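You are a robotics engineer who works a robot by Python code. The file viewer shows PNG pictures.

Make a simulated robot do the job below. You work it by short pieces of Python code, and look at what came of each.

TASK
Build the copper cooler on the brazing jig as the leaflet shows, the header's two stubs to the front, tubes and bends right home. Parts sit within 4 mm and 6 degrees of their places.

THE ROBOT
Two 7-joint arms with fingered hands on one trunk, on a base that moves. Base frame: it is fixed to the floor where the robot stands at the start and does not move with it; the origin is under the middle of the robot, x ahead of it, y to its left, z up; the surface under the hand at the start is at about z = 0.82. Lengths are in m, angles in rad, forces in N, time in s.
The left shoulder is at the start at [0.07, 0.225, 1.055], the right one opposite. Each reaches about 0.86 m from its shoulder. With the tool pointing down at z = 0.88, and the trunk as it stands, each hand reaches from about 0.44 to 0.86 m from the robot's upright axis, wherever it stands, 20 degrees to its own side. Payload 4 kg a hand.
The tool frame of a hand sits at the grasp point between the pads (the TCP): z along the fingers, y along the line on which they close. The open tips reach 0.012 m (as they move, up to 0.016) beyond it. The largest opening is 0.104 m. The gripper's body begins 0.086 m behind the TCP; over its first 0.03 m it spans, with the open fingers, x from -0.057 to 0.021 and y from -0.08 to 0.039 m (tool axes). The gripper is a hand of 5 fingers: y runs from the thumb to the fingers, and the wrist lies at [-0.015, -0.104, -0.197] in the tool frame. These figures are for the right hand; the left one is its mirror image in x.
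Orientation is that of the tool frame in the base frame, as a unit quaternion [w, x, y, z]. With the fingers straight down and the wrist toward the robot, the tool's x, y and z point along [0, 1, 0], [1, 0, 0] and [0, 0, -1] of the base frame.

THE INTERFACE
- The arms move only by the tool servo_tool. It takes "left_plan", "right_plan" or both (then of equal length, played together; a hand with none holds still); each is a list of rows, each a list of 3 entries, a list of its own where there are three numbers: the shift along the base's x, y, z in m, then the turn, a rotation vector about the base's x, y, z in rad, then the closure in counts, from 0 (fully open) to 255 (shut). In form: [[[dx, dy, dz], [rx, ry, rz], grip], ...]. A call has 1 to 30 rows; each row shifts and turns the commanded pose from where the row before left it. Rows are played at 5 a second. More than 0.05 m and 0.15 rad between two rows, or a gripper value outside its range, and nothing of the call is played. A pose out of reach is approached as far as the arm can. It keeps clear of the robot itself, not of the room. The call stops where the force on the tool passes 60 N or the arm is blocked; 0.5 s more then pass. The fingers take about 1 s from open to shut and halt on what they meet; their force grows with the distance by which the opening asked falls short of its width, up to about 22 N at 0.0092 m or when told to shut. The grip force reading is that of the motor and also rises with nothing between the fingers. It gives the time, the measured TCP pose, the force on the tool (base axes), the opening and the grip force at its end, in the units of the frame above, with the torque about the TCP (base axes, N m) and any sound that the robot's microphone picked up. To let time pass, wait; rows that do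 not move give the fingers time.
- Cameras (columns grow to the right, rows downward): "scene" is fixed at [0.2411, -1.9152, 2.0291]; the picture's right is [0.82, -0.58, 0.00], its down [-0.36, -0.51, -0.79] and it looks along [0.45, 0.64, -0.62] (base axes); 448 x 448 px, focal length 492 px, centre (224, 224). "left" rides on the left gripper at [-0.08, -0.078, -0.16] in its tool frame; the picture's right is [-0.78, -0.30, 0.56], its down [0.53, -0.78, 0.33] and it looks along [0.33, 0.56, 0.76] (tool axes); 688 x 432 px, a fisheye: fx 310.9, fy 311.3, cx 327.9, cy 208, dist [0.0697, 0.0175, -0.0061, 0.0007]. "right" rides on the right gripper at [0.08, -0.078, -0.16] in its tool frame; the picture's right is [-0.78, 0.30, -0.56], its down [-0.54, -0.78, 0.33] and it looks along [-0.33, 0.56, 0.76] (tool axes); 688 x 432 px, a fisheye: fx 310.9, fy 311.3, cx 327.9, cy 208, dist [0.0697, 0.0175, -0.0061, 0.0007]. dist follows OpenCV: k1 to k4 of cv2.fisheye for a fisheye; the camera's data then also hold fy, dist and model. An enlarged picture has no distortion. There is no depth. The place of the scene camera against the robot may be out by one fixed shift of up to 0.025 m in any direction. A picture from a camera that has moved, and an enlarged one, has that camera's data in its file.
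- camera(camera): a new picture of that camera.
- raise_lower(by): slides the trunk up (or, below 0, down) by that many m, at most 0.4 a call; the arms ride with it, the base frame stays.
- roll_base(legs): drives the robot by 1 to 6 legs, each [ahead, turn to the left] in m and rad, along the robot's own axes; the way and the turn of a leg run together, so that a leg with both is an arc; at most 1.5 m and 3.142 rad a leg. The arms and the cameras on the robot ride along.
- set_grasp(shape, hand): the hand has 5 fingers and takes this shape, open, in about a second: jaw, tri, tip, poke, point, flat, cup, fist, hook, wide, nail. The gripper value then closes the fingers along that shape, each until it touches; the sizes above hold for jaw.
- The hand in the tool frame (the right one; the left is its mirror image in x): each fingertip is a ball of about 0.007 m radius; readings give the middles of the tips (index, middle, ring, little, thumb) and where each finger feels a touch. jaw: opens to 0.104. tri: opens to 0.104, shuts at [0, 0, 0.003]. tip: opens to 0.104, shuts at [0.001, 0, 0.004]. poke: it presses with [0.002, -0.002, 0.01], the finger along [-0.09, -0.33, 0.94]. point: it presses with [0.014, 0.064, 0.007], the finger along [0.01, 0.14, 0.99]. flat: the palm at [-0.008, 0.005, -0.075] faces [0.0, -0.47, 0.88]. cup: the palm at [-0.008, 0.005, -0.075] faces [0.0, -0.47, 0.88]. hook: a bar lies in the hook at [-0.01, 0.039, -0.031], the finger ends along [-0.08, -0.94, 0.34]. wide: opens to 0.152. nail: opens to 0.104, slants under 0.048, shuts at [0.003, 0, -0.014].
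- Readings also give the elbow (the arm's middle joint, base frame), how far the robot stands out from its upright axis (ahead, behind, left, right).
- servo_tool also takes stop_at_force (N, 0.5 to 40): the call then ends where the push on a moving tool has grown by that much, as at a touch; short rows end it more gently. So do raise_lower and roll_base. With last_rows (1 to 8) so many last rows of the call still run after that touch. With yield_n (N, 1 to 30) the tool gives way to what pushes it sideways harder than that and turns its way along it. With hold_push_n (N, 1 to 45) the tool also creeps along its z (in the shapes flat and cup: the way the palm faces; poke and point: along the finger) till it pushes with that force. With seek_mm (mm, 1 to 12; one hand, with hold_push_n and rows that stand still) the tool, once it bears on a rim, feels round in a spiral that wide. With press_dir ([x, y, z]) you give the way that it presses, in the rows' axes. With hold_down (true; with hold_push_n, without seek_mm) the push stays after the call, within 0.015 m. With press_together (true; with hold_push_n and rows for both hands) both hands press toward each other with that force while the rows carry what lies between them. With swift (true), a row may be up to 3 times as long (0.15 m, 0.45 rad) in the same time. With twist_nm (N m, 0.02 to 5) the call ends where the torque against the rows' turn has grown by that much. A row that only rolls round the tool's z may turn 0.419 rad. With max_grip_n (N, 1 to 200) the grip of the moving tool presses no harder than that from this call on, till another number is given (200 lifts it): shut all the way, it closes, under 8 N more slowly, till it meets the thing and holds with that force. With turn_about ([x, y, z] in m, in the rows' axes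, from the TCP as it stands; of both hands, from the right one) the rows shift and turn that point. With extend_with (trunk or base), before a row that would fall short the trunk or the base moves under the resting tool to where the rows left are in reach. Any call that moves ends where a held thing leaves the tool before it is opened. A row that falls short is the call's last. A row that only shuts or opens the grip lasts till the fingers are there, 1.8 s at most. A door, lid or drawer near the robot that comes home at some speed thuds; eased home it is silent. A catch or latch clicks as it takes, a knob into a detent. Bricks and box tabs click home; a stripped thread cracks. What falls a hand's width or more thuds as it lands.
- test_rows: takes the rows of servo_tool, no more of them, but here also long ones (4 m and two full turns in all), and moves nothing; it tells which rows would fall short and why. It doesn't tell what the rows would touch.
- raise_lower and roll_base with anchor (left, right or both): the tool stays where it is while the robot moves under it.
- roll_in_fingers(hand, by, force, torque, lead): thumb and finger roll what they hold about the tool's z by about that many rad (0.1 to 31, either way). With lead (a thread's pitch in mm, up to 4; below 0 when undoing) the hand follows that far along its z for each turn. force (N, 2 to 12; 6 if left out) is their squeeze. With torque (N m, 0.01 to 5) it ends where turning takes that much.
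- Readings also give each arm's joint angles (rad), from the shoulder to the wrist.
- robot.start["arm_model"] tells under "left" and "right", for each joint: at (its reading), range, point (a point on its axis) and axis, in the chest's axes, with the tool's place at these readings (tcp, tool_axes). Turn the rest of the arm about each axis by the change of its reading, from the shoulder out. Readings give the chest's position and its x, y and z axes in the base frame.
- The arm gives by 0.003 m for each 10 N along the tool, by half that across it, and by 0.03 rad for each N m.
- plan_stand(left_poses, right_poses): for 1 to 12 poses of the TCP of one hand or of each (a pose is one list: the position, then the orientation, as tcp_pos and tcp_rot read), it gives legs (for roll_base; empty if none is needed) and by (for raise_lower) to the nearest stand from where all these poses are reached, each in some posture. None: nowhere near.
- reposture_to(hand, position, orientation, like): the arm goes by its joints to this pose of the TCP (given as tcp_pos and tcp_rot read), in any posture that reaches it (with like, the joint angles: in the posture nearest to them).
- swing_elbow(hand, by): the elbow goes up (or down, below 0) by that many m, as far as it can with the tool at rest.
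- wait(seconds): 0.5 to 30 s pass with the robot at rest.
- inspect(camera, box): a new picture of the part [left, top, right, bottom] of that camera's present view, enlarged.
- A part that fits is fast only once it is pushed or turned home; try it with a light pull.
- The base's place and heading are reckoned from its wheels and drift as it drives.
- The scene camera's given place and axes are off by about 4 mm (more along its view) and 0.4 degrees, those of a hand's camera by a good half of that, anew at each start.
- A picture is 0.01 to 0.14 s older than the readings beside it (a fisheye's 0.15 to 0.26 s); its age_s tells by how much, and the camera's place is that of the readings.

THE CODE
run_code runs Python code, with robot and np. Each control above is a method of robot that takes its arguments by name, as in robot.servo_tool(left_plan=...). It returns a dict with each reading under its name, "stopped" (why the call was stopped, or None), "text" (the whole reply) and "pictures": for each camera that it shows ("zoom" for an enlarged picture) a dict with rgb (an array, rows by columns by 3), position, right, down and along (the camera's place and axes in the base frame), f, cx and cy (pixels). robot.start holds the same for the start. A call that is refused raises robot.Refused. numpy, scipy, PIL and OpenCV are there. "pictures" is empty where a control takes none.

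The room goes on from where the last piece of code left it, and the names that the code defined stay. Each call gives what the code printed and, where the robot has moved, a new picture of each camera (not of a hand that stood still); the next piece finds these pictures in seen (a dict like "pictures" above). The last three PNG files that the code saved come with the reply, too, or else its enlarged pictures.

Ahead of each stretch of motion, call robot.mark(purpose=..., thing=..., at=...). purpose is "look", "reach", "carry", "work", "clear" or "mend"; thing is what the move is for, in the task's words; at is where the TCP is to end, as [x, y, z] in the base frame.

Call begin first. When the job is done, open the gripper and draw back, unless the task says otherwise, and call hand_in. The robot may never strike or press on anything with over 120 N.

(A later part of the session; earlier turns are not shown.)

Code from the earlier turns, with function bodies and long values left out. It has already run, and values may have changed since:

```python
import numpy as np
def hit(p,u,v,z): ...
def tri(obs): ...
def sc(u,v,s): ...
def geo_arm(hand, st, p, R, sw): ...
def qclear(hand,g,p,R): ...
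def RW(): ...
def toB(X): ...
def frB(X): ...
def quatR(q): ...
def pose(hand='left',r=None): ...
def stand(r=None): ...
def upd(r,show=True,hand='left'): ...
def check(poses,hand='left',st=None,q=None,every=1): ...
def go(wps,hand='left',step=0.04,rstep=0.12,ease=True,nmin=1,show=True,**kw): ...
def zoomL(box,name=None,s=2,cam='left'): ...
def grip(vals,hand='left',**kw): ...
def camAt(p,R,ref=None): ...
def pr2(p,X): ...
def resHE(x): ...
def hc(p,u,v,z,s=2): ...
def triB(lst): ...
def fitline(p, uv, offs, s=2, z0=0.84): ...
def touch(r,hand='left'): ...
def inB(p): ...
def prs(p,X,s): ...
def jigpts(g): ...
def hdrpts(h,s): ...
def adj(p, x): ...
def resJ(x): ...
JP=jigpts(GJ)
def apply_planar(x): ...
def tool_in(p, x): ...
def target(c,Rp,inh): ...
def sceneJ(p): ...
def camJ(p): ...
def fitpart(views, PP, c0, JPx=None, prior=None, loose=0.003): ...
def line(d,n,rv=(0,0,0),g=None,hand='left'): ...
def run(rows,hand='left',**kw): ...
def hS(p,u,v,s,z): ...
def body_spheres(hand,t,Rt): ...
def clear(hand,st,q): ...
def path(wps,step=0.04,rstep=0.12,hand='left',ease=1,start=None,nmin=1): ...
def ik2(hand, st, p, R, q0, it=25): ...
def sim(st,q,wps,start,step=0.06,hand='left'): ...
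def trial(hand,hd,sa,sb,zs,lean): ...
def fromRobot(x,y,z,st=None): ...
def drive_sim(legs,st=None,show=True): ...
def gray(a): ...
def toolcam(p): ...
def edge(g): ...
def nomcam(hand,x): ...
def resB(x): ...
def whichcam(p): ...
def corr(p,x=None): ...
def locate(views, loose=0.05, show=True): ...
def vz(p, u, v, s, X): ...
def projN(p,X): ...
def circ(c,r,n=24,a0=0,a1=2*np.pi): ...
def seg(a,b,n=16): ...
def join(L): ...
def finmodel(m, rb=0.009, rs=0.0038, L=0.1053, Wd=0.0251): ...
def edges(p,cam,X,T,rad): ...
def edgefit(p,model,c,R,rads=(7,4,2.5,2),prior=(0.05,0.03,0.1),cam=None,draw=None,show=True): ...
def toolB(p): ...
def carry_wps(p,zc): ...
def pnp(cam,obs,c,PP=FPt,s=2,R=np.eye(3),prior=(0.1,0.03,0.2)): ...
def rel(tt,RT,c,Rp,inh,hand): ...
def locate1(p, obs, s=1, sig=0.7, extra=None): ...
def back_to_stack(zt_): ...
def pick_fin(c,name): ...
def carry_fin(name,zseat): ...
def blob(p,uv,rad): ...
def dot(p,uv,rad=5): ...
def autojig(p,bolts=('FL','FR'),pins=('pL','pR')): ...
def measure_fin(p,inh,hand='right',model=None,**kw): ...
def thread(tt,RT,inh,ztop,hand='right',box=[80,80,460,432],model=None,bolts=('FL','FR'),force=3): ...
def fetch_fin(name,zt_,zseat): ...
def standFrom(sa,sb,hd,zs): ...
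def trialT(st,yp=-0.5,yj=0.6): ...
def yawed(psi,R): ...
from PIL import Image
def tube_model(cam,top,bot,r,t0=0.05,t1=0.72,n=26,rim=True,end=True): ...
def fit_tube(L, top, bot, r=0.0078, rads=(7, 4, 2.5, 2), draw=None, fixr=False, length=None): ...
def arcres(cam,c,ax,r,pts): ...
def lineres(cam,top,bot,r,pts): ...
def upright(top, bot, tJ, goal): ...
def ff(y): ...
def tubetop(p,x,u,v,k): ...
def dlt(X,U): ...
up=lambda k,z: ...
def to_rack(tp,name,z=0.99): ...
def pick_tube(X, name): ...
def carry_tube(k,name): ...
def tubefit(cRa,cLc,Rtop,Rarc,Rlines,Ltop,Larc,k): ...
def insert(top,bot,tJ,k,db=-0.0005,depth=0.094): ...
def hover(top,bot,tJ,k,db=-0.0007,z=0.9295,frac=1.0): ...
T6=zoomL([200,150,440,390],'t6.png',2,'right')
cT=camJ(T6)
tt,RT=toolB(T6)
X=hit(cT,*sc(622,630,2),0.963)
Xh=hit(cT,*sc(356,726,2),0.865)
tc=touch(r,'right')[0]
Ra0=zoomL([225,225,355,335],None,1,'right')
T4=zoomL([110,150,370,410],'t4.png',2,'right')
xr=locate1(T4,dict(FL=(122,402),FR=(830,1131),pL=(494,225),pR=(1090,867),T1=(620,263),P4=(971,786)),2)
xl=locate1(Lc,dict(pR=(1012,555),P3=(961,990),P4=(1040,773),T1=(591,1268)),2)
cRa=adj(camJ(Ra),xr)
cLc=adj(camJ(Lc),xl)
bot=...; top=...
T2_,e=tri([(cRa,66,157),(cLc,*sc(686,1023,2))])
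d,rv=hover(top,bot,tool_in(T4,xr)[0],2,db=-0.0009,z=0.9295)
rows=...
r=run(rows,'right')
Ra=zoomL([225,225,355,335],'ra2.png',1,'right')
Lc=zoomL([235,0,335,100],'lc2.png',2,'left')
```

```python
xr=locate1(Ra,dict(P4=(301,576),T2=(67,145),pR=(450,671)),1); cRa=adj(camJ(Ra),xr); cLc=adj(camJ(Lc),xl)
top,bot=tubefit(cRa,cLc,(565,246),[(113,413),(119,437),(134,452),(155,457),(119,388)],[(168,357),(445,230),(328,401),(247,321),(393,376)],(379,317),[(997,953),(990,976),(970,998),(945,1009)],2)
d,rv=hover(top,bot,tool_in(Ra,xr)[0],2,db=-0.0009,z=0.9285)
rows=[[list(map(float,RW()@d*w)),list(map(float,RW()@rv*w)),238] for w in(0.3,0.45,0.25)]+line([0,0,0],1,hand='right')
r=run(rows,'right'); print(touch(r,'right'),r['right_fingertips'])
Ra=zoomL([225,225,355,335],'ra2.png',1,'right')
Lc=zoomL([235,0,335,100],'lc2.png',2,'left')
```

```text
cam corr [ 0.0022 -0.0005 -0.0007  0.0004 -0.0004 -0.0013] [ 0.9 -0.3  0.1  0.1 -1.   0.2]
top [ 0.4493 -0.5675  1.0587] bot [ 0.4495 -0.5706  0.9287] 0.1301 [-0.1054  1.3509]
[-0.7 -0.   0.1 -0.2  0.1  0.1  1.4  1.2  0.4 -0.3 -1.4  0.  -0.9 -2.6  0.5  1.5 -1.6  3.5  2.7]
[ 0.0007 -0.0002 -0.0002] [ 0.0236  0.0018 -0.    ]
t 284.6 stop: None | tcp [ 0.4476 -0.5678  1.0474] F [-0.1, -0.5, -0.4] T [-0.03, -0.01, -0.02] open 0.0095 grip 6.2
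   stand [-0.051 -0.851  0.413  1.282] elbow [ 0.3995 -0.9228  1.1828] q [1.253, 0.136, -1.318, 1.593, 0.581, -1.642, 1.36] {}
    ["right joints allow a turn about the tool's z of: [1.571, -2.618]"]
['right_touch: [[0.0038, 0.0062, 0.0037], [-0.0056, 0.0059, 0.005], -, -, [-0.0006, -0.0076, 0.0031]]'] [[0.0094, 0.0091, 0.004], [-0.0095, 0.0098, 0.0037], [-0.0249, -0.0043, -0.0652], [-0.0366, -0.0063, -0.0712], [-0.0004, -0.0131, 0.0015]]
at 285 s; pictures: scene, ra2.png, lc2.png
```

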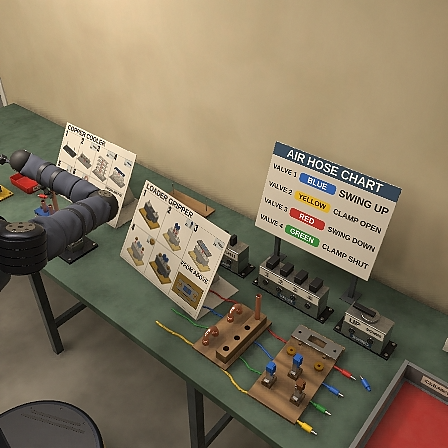

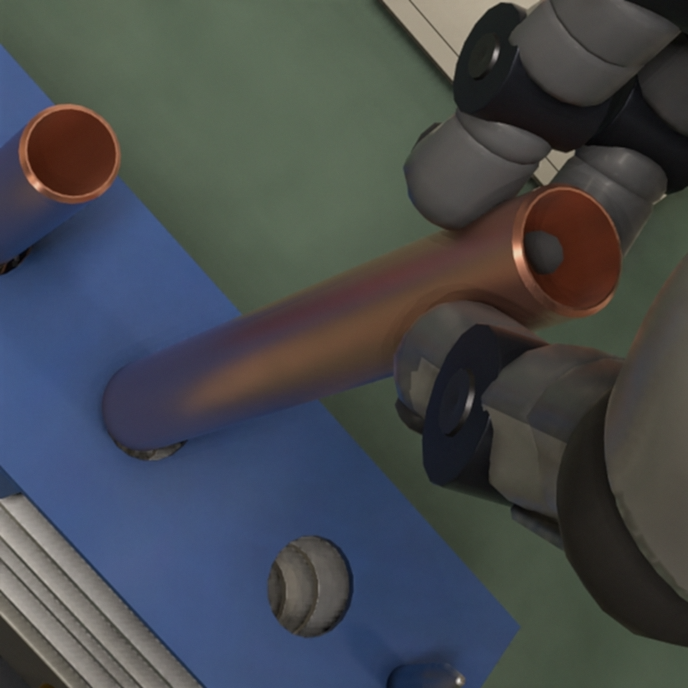

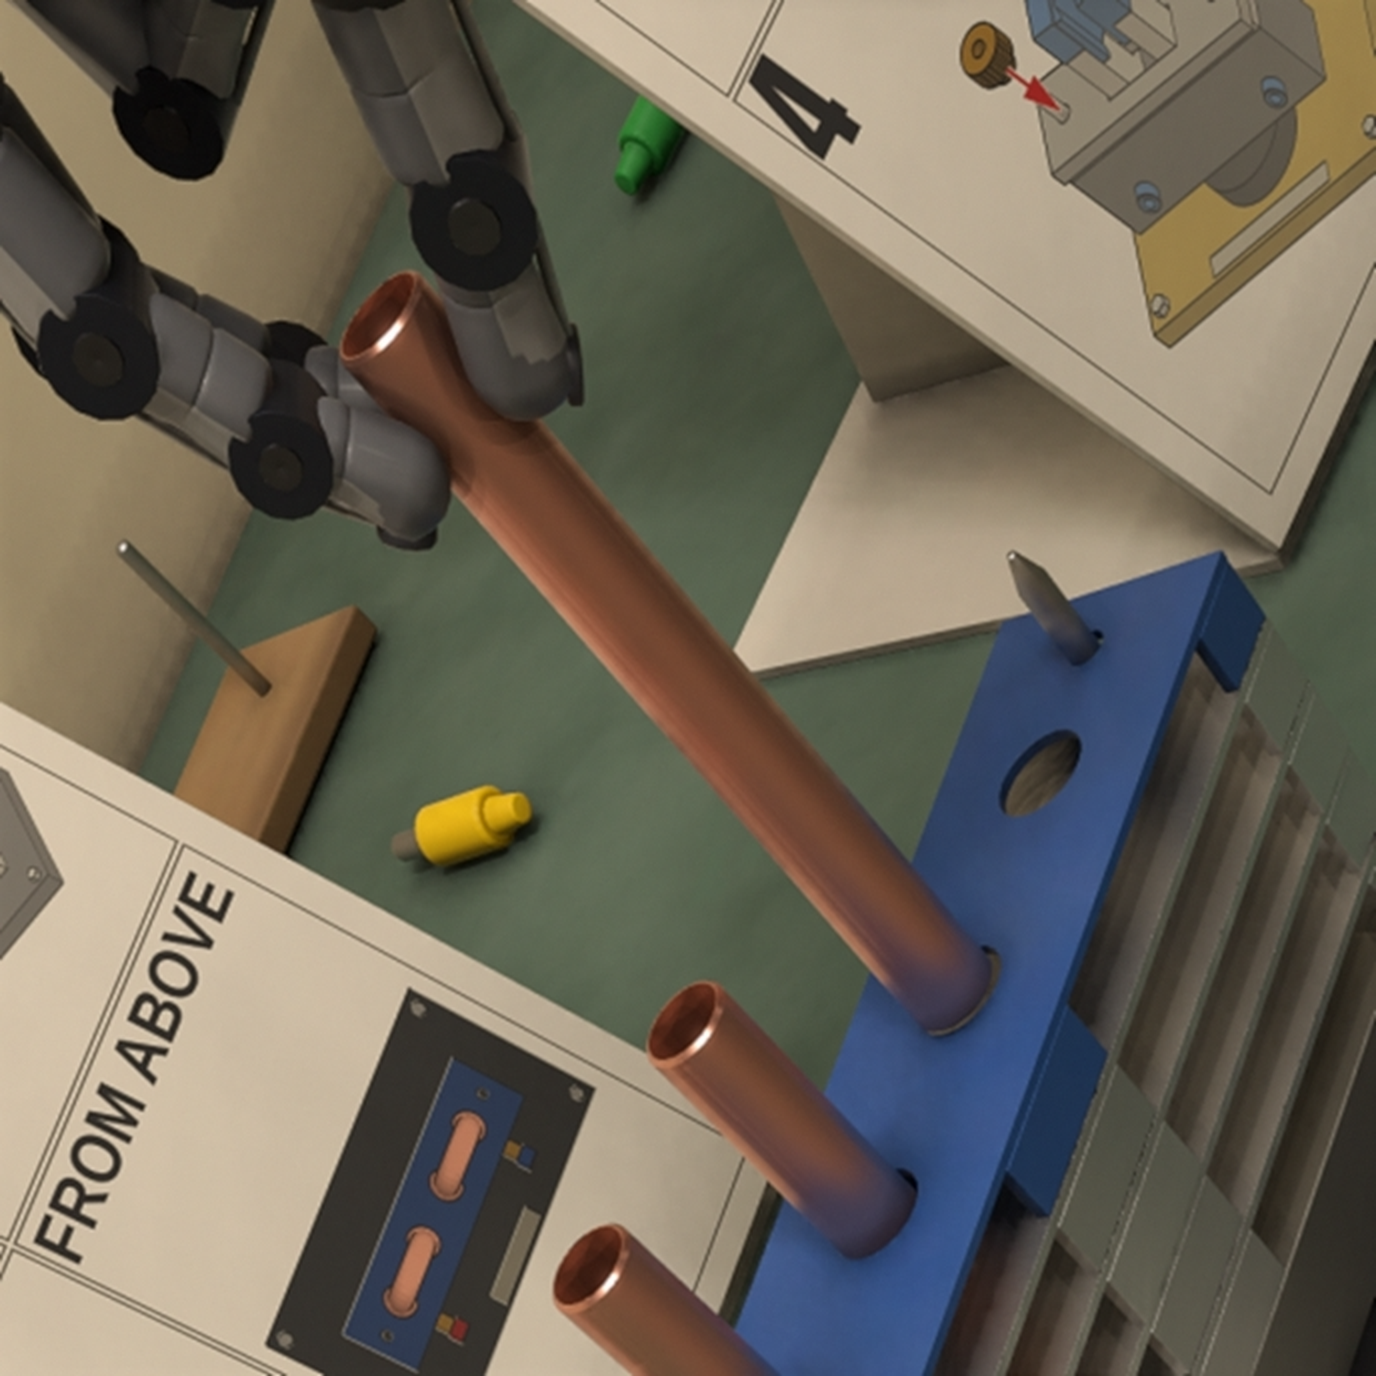

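```python
r=run(line([0.0002,-0.0008,-0.0015],1,hand='right')+line([0,0,-0.004],2,hand='right')+line([0,0,-0.085],17,hand='right'),'right',stop_at_force=3.2); print(touch(r,'right'),r['right_fingertips'])
Ra=zoomL([225,225,355,335],'ra2.png',1,'right')
Lc=zoomL([235,0,335,100],'lc2.png',2,'left')
```

```text
t 285.9 stop: stopped in row 4 (right hand): the force on the tool changed by as much as was asked; the commanded pose now lies on the row's line, as far along as the tool got | tcp [ 0.4498 -0.5688  1.0446] F [0.3, 1.0, 0.3] T [0.01, -0.01, -0.01] open 0.01 grip 6.5
   stand [-0.051 -0.851  0.413  1.282] elbow [ 0.4029 -0.9244  1.1818] q [1.246, 0.141, -1.318, 1.599, 0.576, -1.641, 1.36] {}
    ["right joints allow a turn about the tool's z of: [1.571, -2.618]", "stopped in row 4 (right hand): the force on the tool changed by as much as was asked; the commanded pose now lies on the row's line, as far along as the tool got"]
['right_touch: [[0.0039, 0.0063, 0.003], [-0.0062, 0.0063, 0.0024], -, -, [-0.0005, -0.008, 0.0029]]'] [[0.0089, 0.0087, 0.0034], [-0.0095, 0.0098, 0.0037], [-0.0249, -0.0043, -0.0652], [-0.0366, -0.0063, -0.0712], [-0.0004, -0.0131, 0.0015]]
at 286 s; pictures: scene, ra2.png, lc2.png
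```

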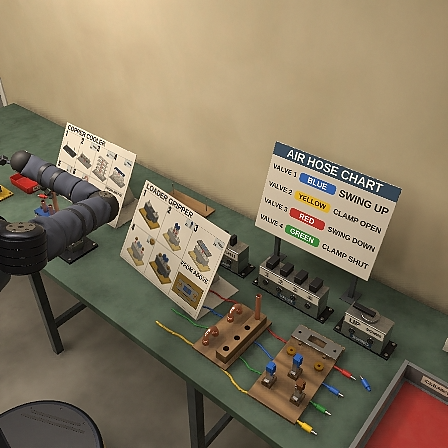

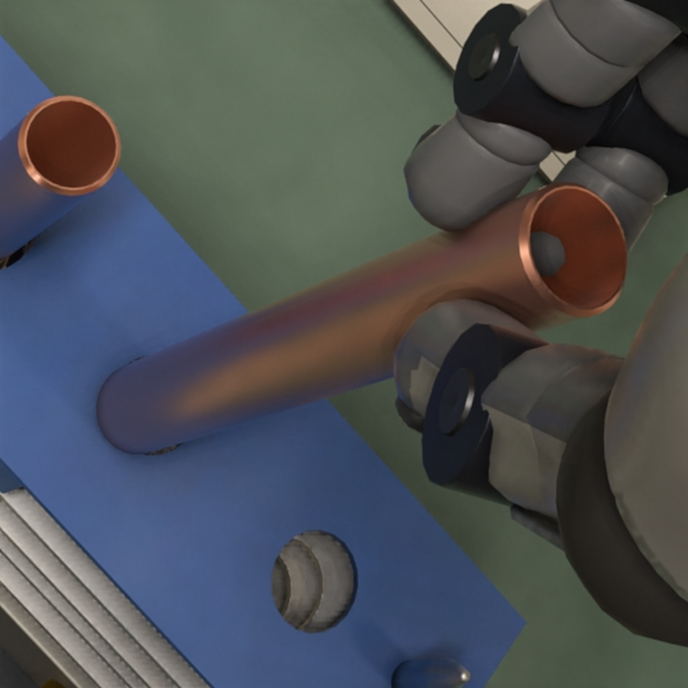

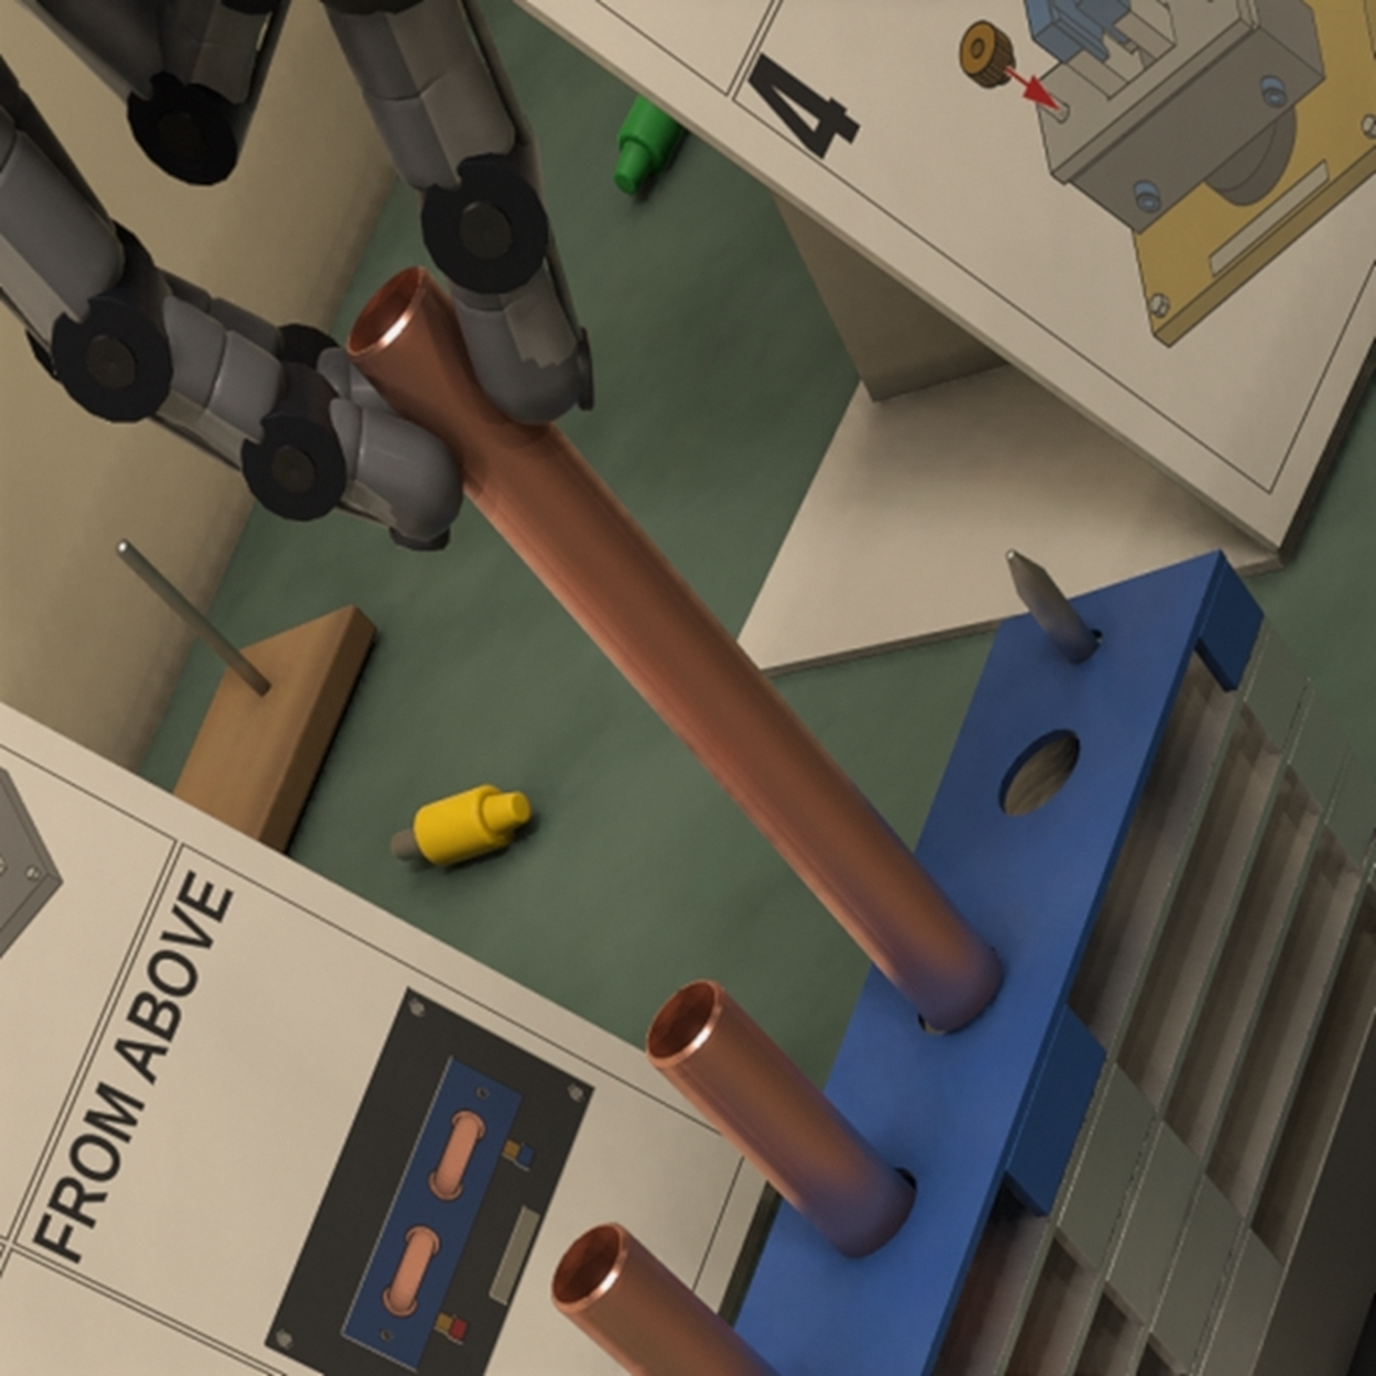

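```python
xr=locate1(Ra,dict(P4=(314,581),T2=(69,146),pR=(465,677)),1); cRa=adj(camJ(Ra),xr); cLc=adj(camJ(Lc),xl)
top,bot=tubefit(cRa,cLc,(572,251),[(97,408),(103,433),(118,448),(139,453),(103,383)],[(140,360),(445,231),(328,399),(247,315),(393,377)],(389,312),[(1002,968),(995,993),(975,1016),(950,1028)],2)
u=np.array(JP['P3'])-bot; u[2]=0; dist=np.linalg.norm(u); u/=dist; print(dist,u)
r=run(line(u*0.005,3,hand='right')+line([0,0,0.001],1,hand='right')+line([0,0,0],1,hand='right'),'right'); print(touch(r,'right'),r['right_fingertips'])
Ra=zoomL([225,225,355,335],'ra2.png',1,'right')
Lc=zoomL([235,0,335,100],'lc2.png',2,'left')
```

```text
cam corr [ 0.0015 -0.0009 -0.0009  0.0003 -0.0001 -0.0011] [ 1.   0.2  0.1  0.1 -1.1 -0.2]
top [ 0.4492 -0.5703  1.0577] bot [ 0.4476 -0.5663  0.9278] 0.13 [ 0.7306 -1.7463]
[-0.5 -0.3 -0.6 -1.2  1.   3.   2.3  0.9 -1.8 -0.9  0.1 -0.  -0.7 -2.1 -0.1  1.7 -4.1  4.2  2.4]
0.0029883846096702767 [ 0.8101 -0.5863  0.    ]
t 287.4 stop: None | tcp [ 0.4529 -0.5695  1.0454] F [0.3, -0.5, -0.3] T [0.03, 0.04, 0.0] open 0.0099 grip 5.2
   stand [-0.051 -0.851  0.413  1.282] elbow [ 0.4026 -0.9283  1.181 ] q [1.248, 0.15, -1.314, 1.597, 0.579, -1.634, 1.349] {}
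    ["right joints allow a turn about the tool's z of: [1.571, -2.618]"]
['right_touch: [[0.0051, 0.0056, 0.0041], [-0.0057, 0.0059, 0.0029], -, -, [-0.0012, -0.0081, 0.0035]]'] [[0.0089, 0.0089, 0.0047], [-0.0095, 0.0098, 0.0037], [-0.025, -0.0044, -0.0655], [-0.0368, -0.0063, -0.0698], [-0.0004, -0.0131, 0.0015]]
at 287 s; pictures: scene, right, ra2.png, lc2.png
```

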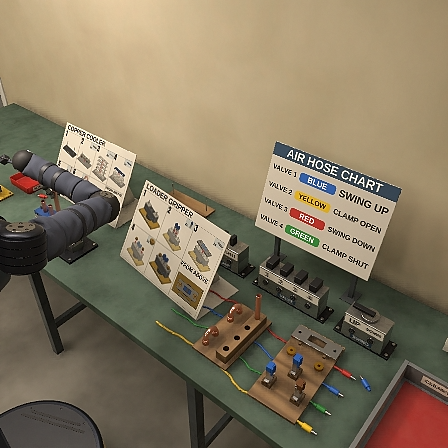

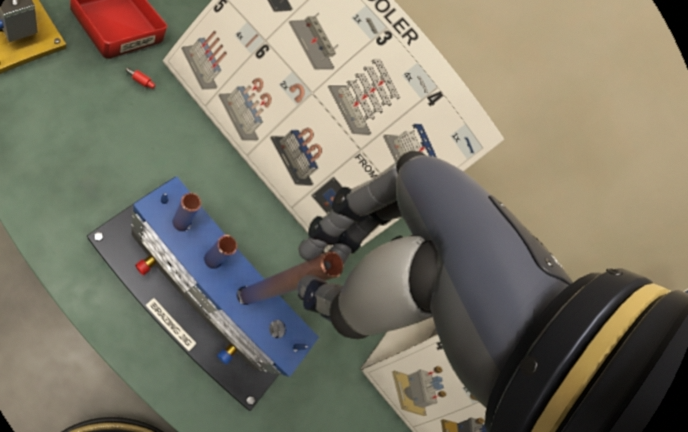

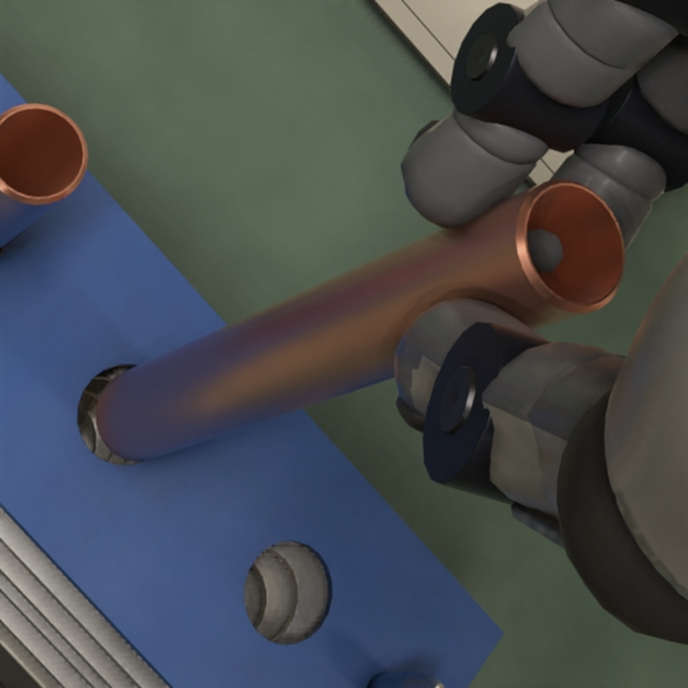

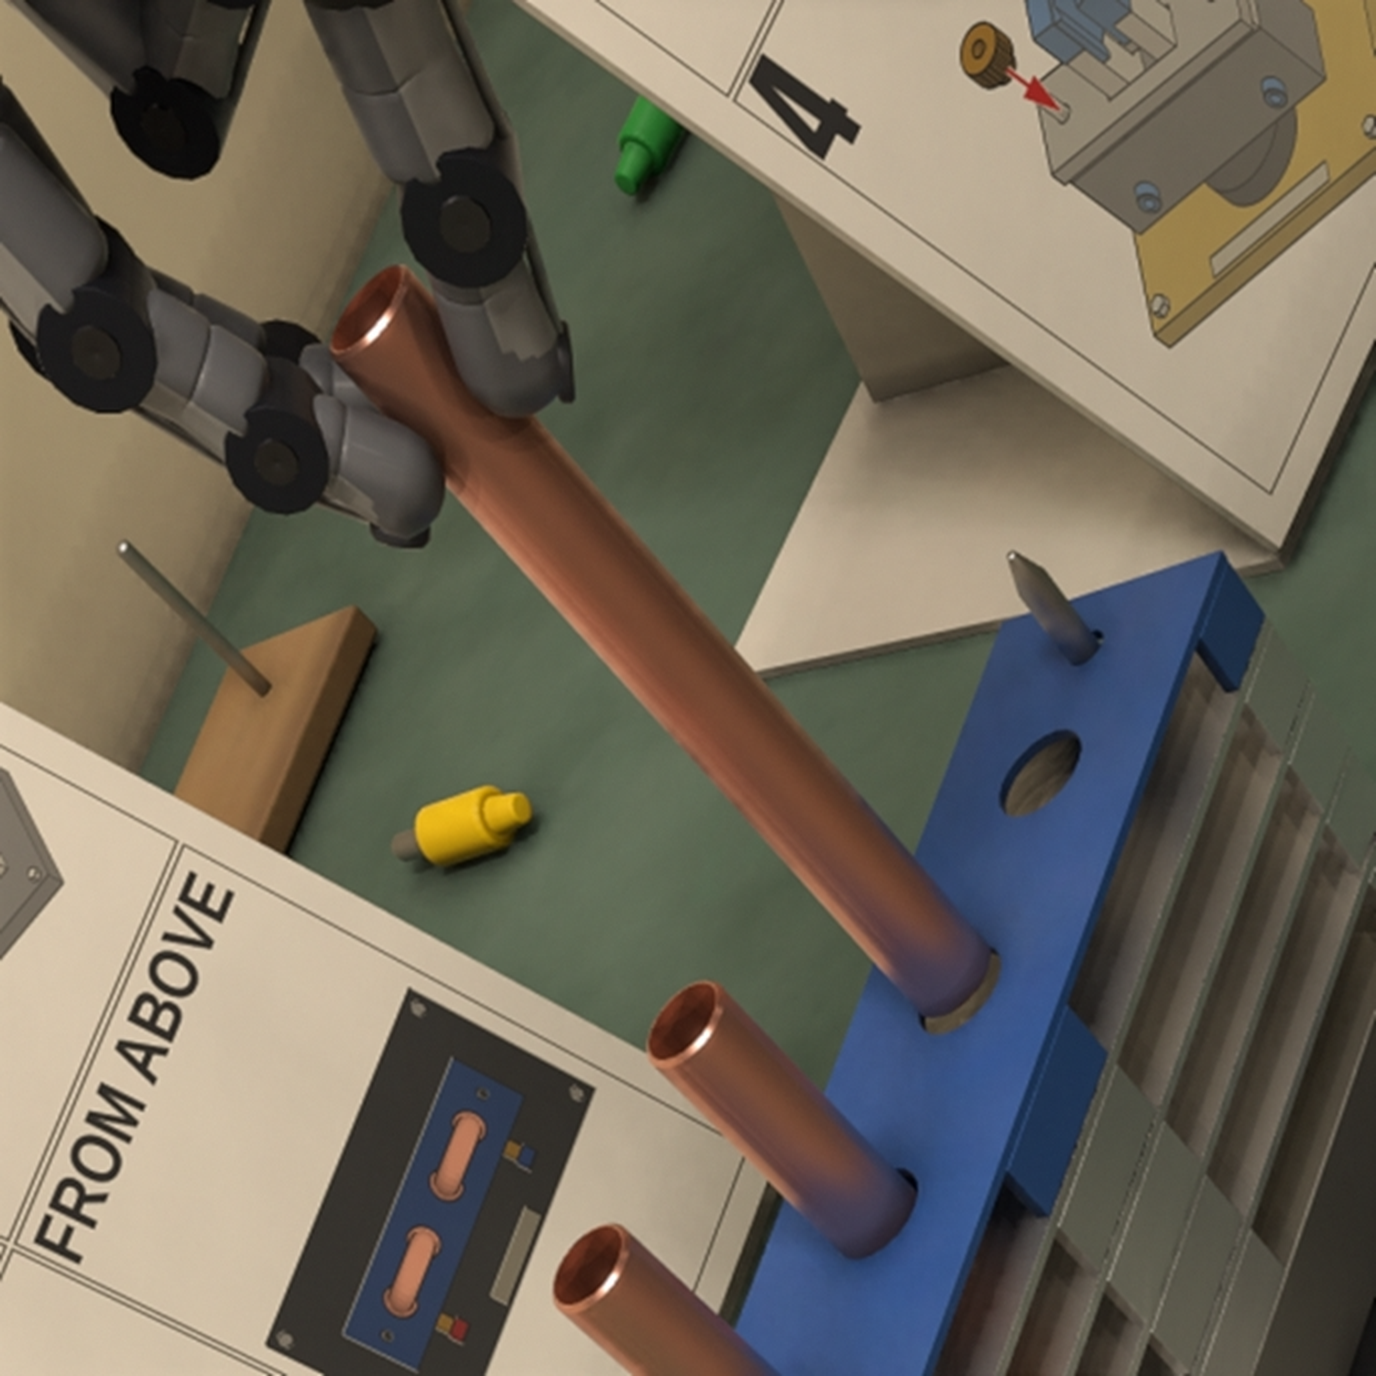

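```python
xr=locate1(Ra,dict(P4=(288,592),T2=(37,153)),1); cRa=adj(camJ(Ra),xr); cLc=adj(camJ(Lc),xl)
top,bot=tubefit(cRa,cLc,(570,247),[(97,414),(103,439),(118,454),(139,459),(103,389)],[(138,365),(445,231),(305,408),(226,327),(393,377)],(372,310),[(989,956),(982,981),(962,1004),(937,1017)],2)
e=np.array(JP['P3'])-bot; e[2]=0; print(e,hit(cRa,121,414,0.9267),hit(cRa,137,414,0.9275))
e=hit(cRa,121,414,0.9267)-hit(cRa,137,414,0.9275); e[2]=0
r=run(line(e+[0,0,-0.0006],2,hand='right')+line([0,0,-0.003],3,hand='right')+line([0,0,-0.005],2,hand='right'),'right',stop_at_force=3.2); print(touch(r,'right'),r['right_fingertips'])
Ra=zoomL([225,225,355,335],'ra2.png',1,'right')
Lc=zoomL([235,0,335,100],'lc2.png',2,'left')
```

```text
cam corr [ 0.0015 -0.002  -0.0001 -0.0005 -0.0006  0.0031] [ 0.3 -0.3 -0.2  0.2]
top [ 0.4546 -0.5724  1.0578] bot [ 0.4515 -0.5696  0.928 ] 0.1299 [ 1.3897 -1.2618]
[-0.8 -0.2 -0.1 -0.5  0.4  2.2  1.9  0.7 -1.2  0.2 -0.7  0.2 -0.5 -2.   0.1  2.5 -4.7  4.5  2.1]
[-0.0015  0.0015  0.    ] [ 0.4495 -0.5675  0.9267] [ 0.4513 -0.5694  0.9275]
t 289.1 stop: stopped in row 6 (right hand): the force on the tool changed by as much as was asked; the commanded pose now lies on the row's line, as far along as the tool got | tcp [ 0.4521 -0.5685  1.0441] F [-0.3, -0.2, 1.0] T [0.0, 0.02, -0.02] open 0.0104 grip 8.4
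   stand [-0.051 -0.851  0.413  1.282] elbow [ 0.3989 -0.9284  1.1831] q [1.244, 0.141, -1.314, 1.592, 0.574, -1.635, 1.353] {}
    ["right joints allow a turn about the tool's z of: [1.571, -2.618]", "stopped in row 6 (right hand): the force on the tool changed by as much as was asked; the commanded pose now lies on the row's line, as far along as the tool got"]
['right_touch: [[0.006, 0.0058, 0.0037], [-0.006, 0.0052, 0.0029], -, -, [-0.0012, -0.0066, 0.0023]]'] [[0.0089, 0.0089, 0.0047], [-0.0081, 0.0097, 0.0034], [-0.0249, -0.0049, -0.0642], [-0.0368, -0.0063, -0.0698], [-0.0004, -0.0131, 0.0015]]
at 289 s; pictures: scene, ra2.png, lc2.png
```

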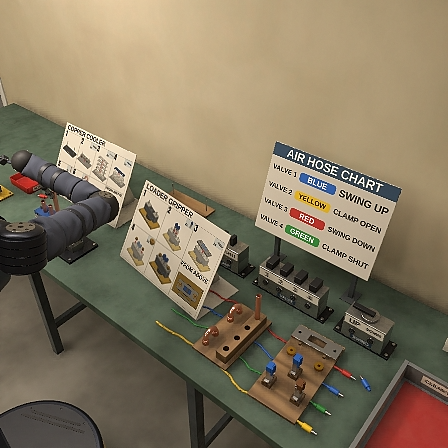

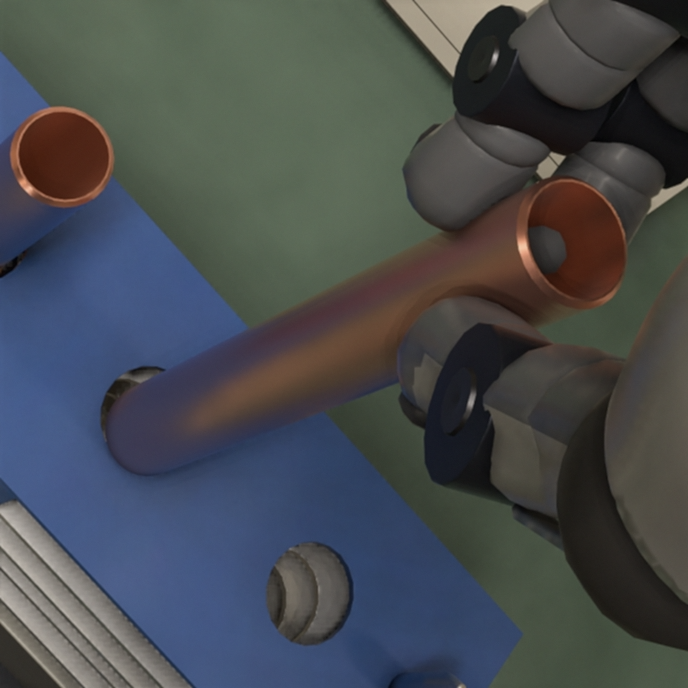

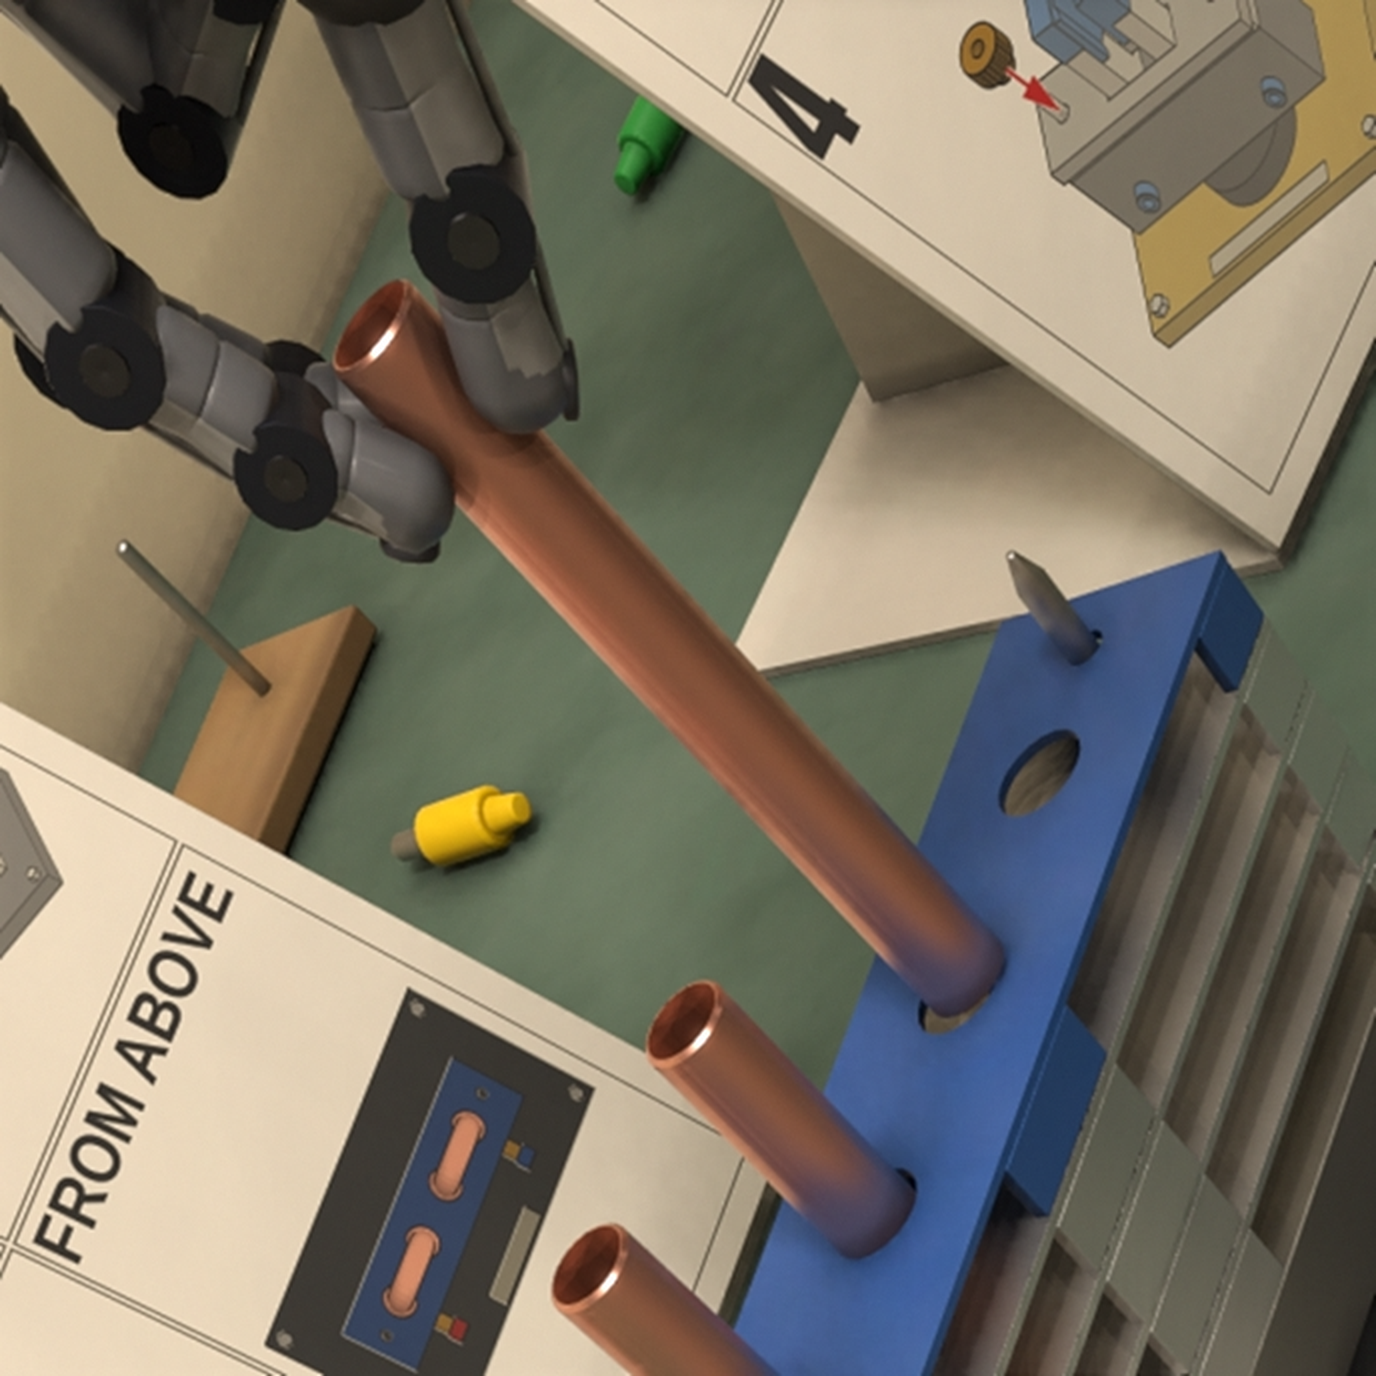

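```python
xr=locate1(Ra,dict(P4=(310,593),T2=(62,156)),1); cRa=adj(camJ(Ra),xr); cLc=adj(camJ(Lc),xl)
u=hit(cRa,143,415,0.9267)-hit(cRa,147,429,0.9267); u[2]=0; dist=np.linalg.norm(u); u/=dist
top,_=tri([(cRa,572,243),(cLc,*sc(375,326,2))]); bot=hit(cRa,147,429,0.9267); print(dist,u,top,bot)
th=np.radians(10); L_=0.1175; kx=np.cross([0,0,1.],u)   # turning about kx leans the top toward u
d=u*L_*np.sin(th)+[0,0,-L_*(1-np.cos(th))+0.0003]; rv=kx*np.radians(6)
rows=[]; pp=np.zeros(3)
for s_ in(0.15,0.4,0.65,0.87,1.0):
    q=u*L_*np.sin(th*s_)+[0,0,-L_*(1-np.cos(th*s_))+0.0006*s_]; w=s_-(rows and prev or 0); prev=s_
    rows.append([list(map(float,RW()@(q-pp))),list(map(float,RW()@rv*w)),238]); pp=q
r=run(rows+line([0,0,0],1,hand='right'),'right',stop_at_force=4); print(touch(r,'right'),r['right_fingertips'])
Ra=zoomL([215,235,355,355],'ra2.png',1,'right')
Lc=zoomL([235,0,335,100],'lc2.png',2,'left')
```

```text
cam corr [ 0.0012  0.0003 -0.0002  0.0002 -0.0002  0.0009] [-0.  -0.2  0.   0.1]
0.002543380599719944 [0.4534 0.8913 0.    ] [ 0.4513 -0.5695  1.0579] [ 0.4484 -0.5697  0.9267]
t 290.6 stop: None | tcp [ 0.4599 -0.5507  1.0436] F [-0.8, -0.4, -0.4] T [-0.01, -0.01, 0.01] open 0.0099 grip 7.7
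   stand [-0.051 -0.851  0.413  1.282] elbow [ 0.3915 -0.8938  1.1956] q [1.285, 0.042, -1.311, 1.401, 0.635, -1.644, 1.255] {}
    ["right joints allow a turn about the tool's z of: [1.047, -2.094]"]
['right_touch: [[0.0043, 0.0068, 0.0034], [-0.0062, 0.0066, 0.0043], -, -, [-0.0005, -0.007, 0.0018]]'] [[0.0089, 0.0089, 0.0047], [-0.0081, 0.0097, 0.0034], [-0.0249, -0.0049, -0.0642], [-0.0368, -0.0063, -0.0698], [-0.0004, -0.0131, 0.0015]]
at 291 s; pictures: scene, right, ra2.png, lc2.png
```

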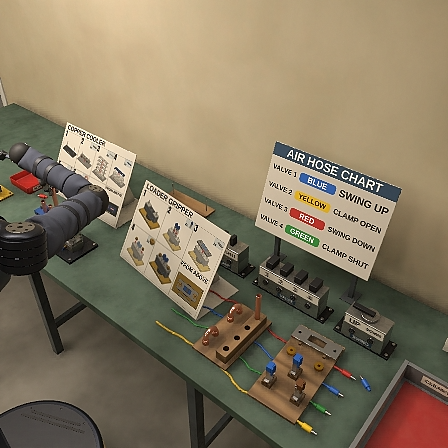

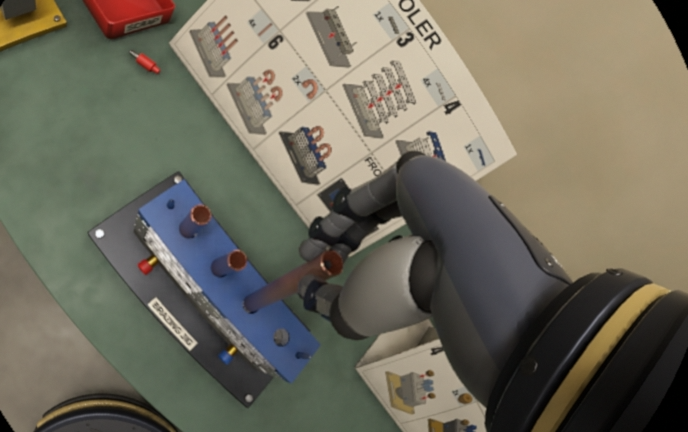

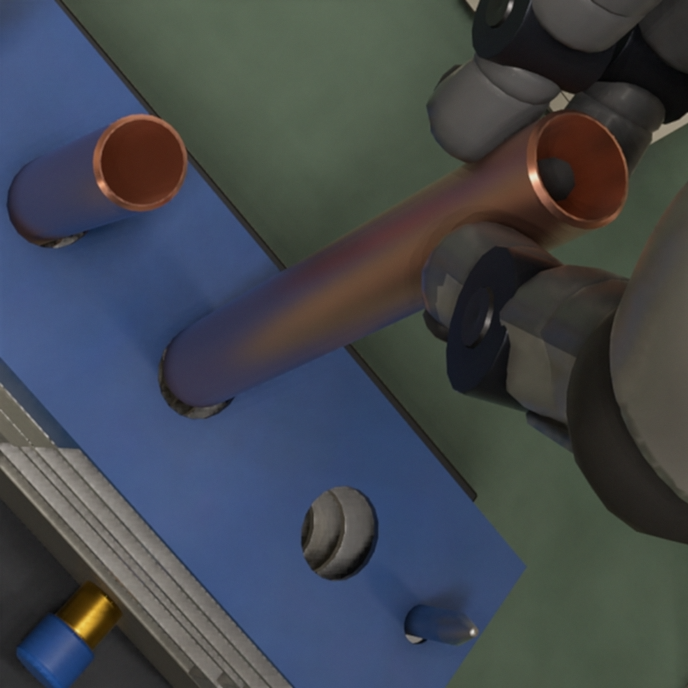

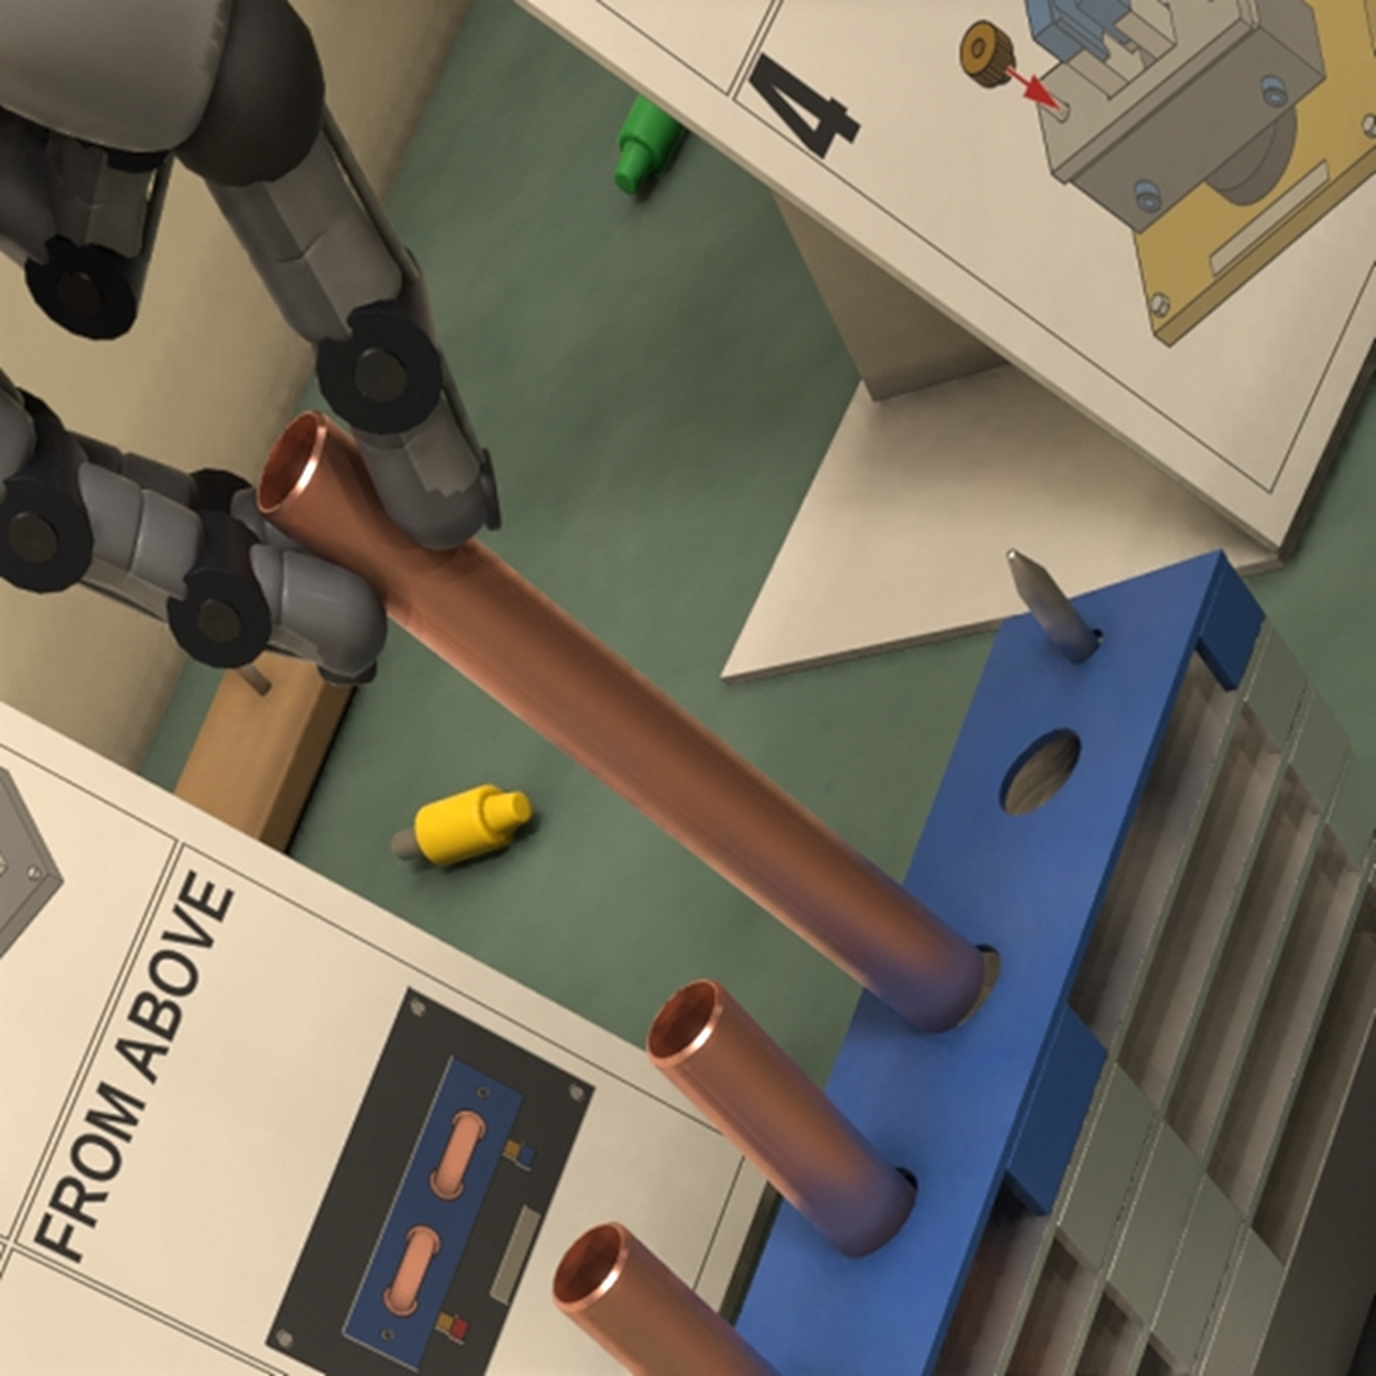

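```python
back=-pp.copy(); back[2]=0; back+=[-0.0012,0.0018,0]
rows=[[list(map(float,RW()@(back*w+[0,0,dz]))),list(map(float,RW()@(-rv*w))),238] for w,dz in((0.03,-0.002),(0.12,-0.002),(0.25,-0.0015),(0.3,-0.001),(0.3,-0.0015))]
r=run(rows,'right',stop_at_force=3.5); print(touch(r,'right'),r['right_fingertips'])
Ra=zoomL([225,225,355,335],'ra2.png',1,'right')
Lc=zoomL([235,0,335,100],'lc2.png',2,'left')
```

```text
t 292.2 stop: None | tcp [ 0.4507 -0.5669  1.0358] F [0.2, 1.0, 1.1] T [0.0, -0.02, 0.03] open 0.0096 grip 8.1
   stand [-0.051 -0.851  0.413  1.282] elbow [ 0.3981 -0.925   1.1787] q [1.227, 0.136, -1.319, 1.583, 0.555, -1.627, 1.354] {}
    ["right joints allow a turn about the tool's z of: [1.571, -2.618]"]
['right_touch: [[0.0051, 0.0067, 0.0039], [-0.0055, 0.006, 0.0033], -, -, [0.0002, -0.0077, 0.0023]]'] [[0.0089, 0.0089, 0.0047], [-0.0093, 0.0098, 0.0041], [-0.0249, -0.0049, -0.0642], [-0.0368, -0.0063, -0.0698], [0.0008, -0.013, 0.002]]
at 292 s; pictures: scene, right, ra2.png, lc2.png
```

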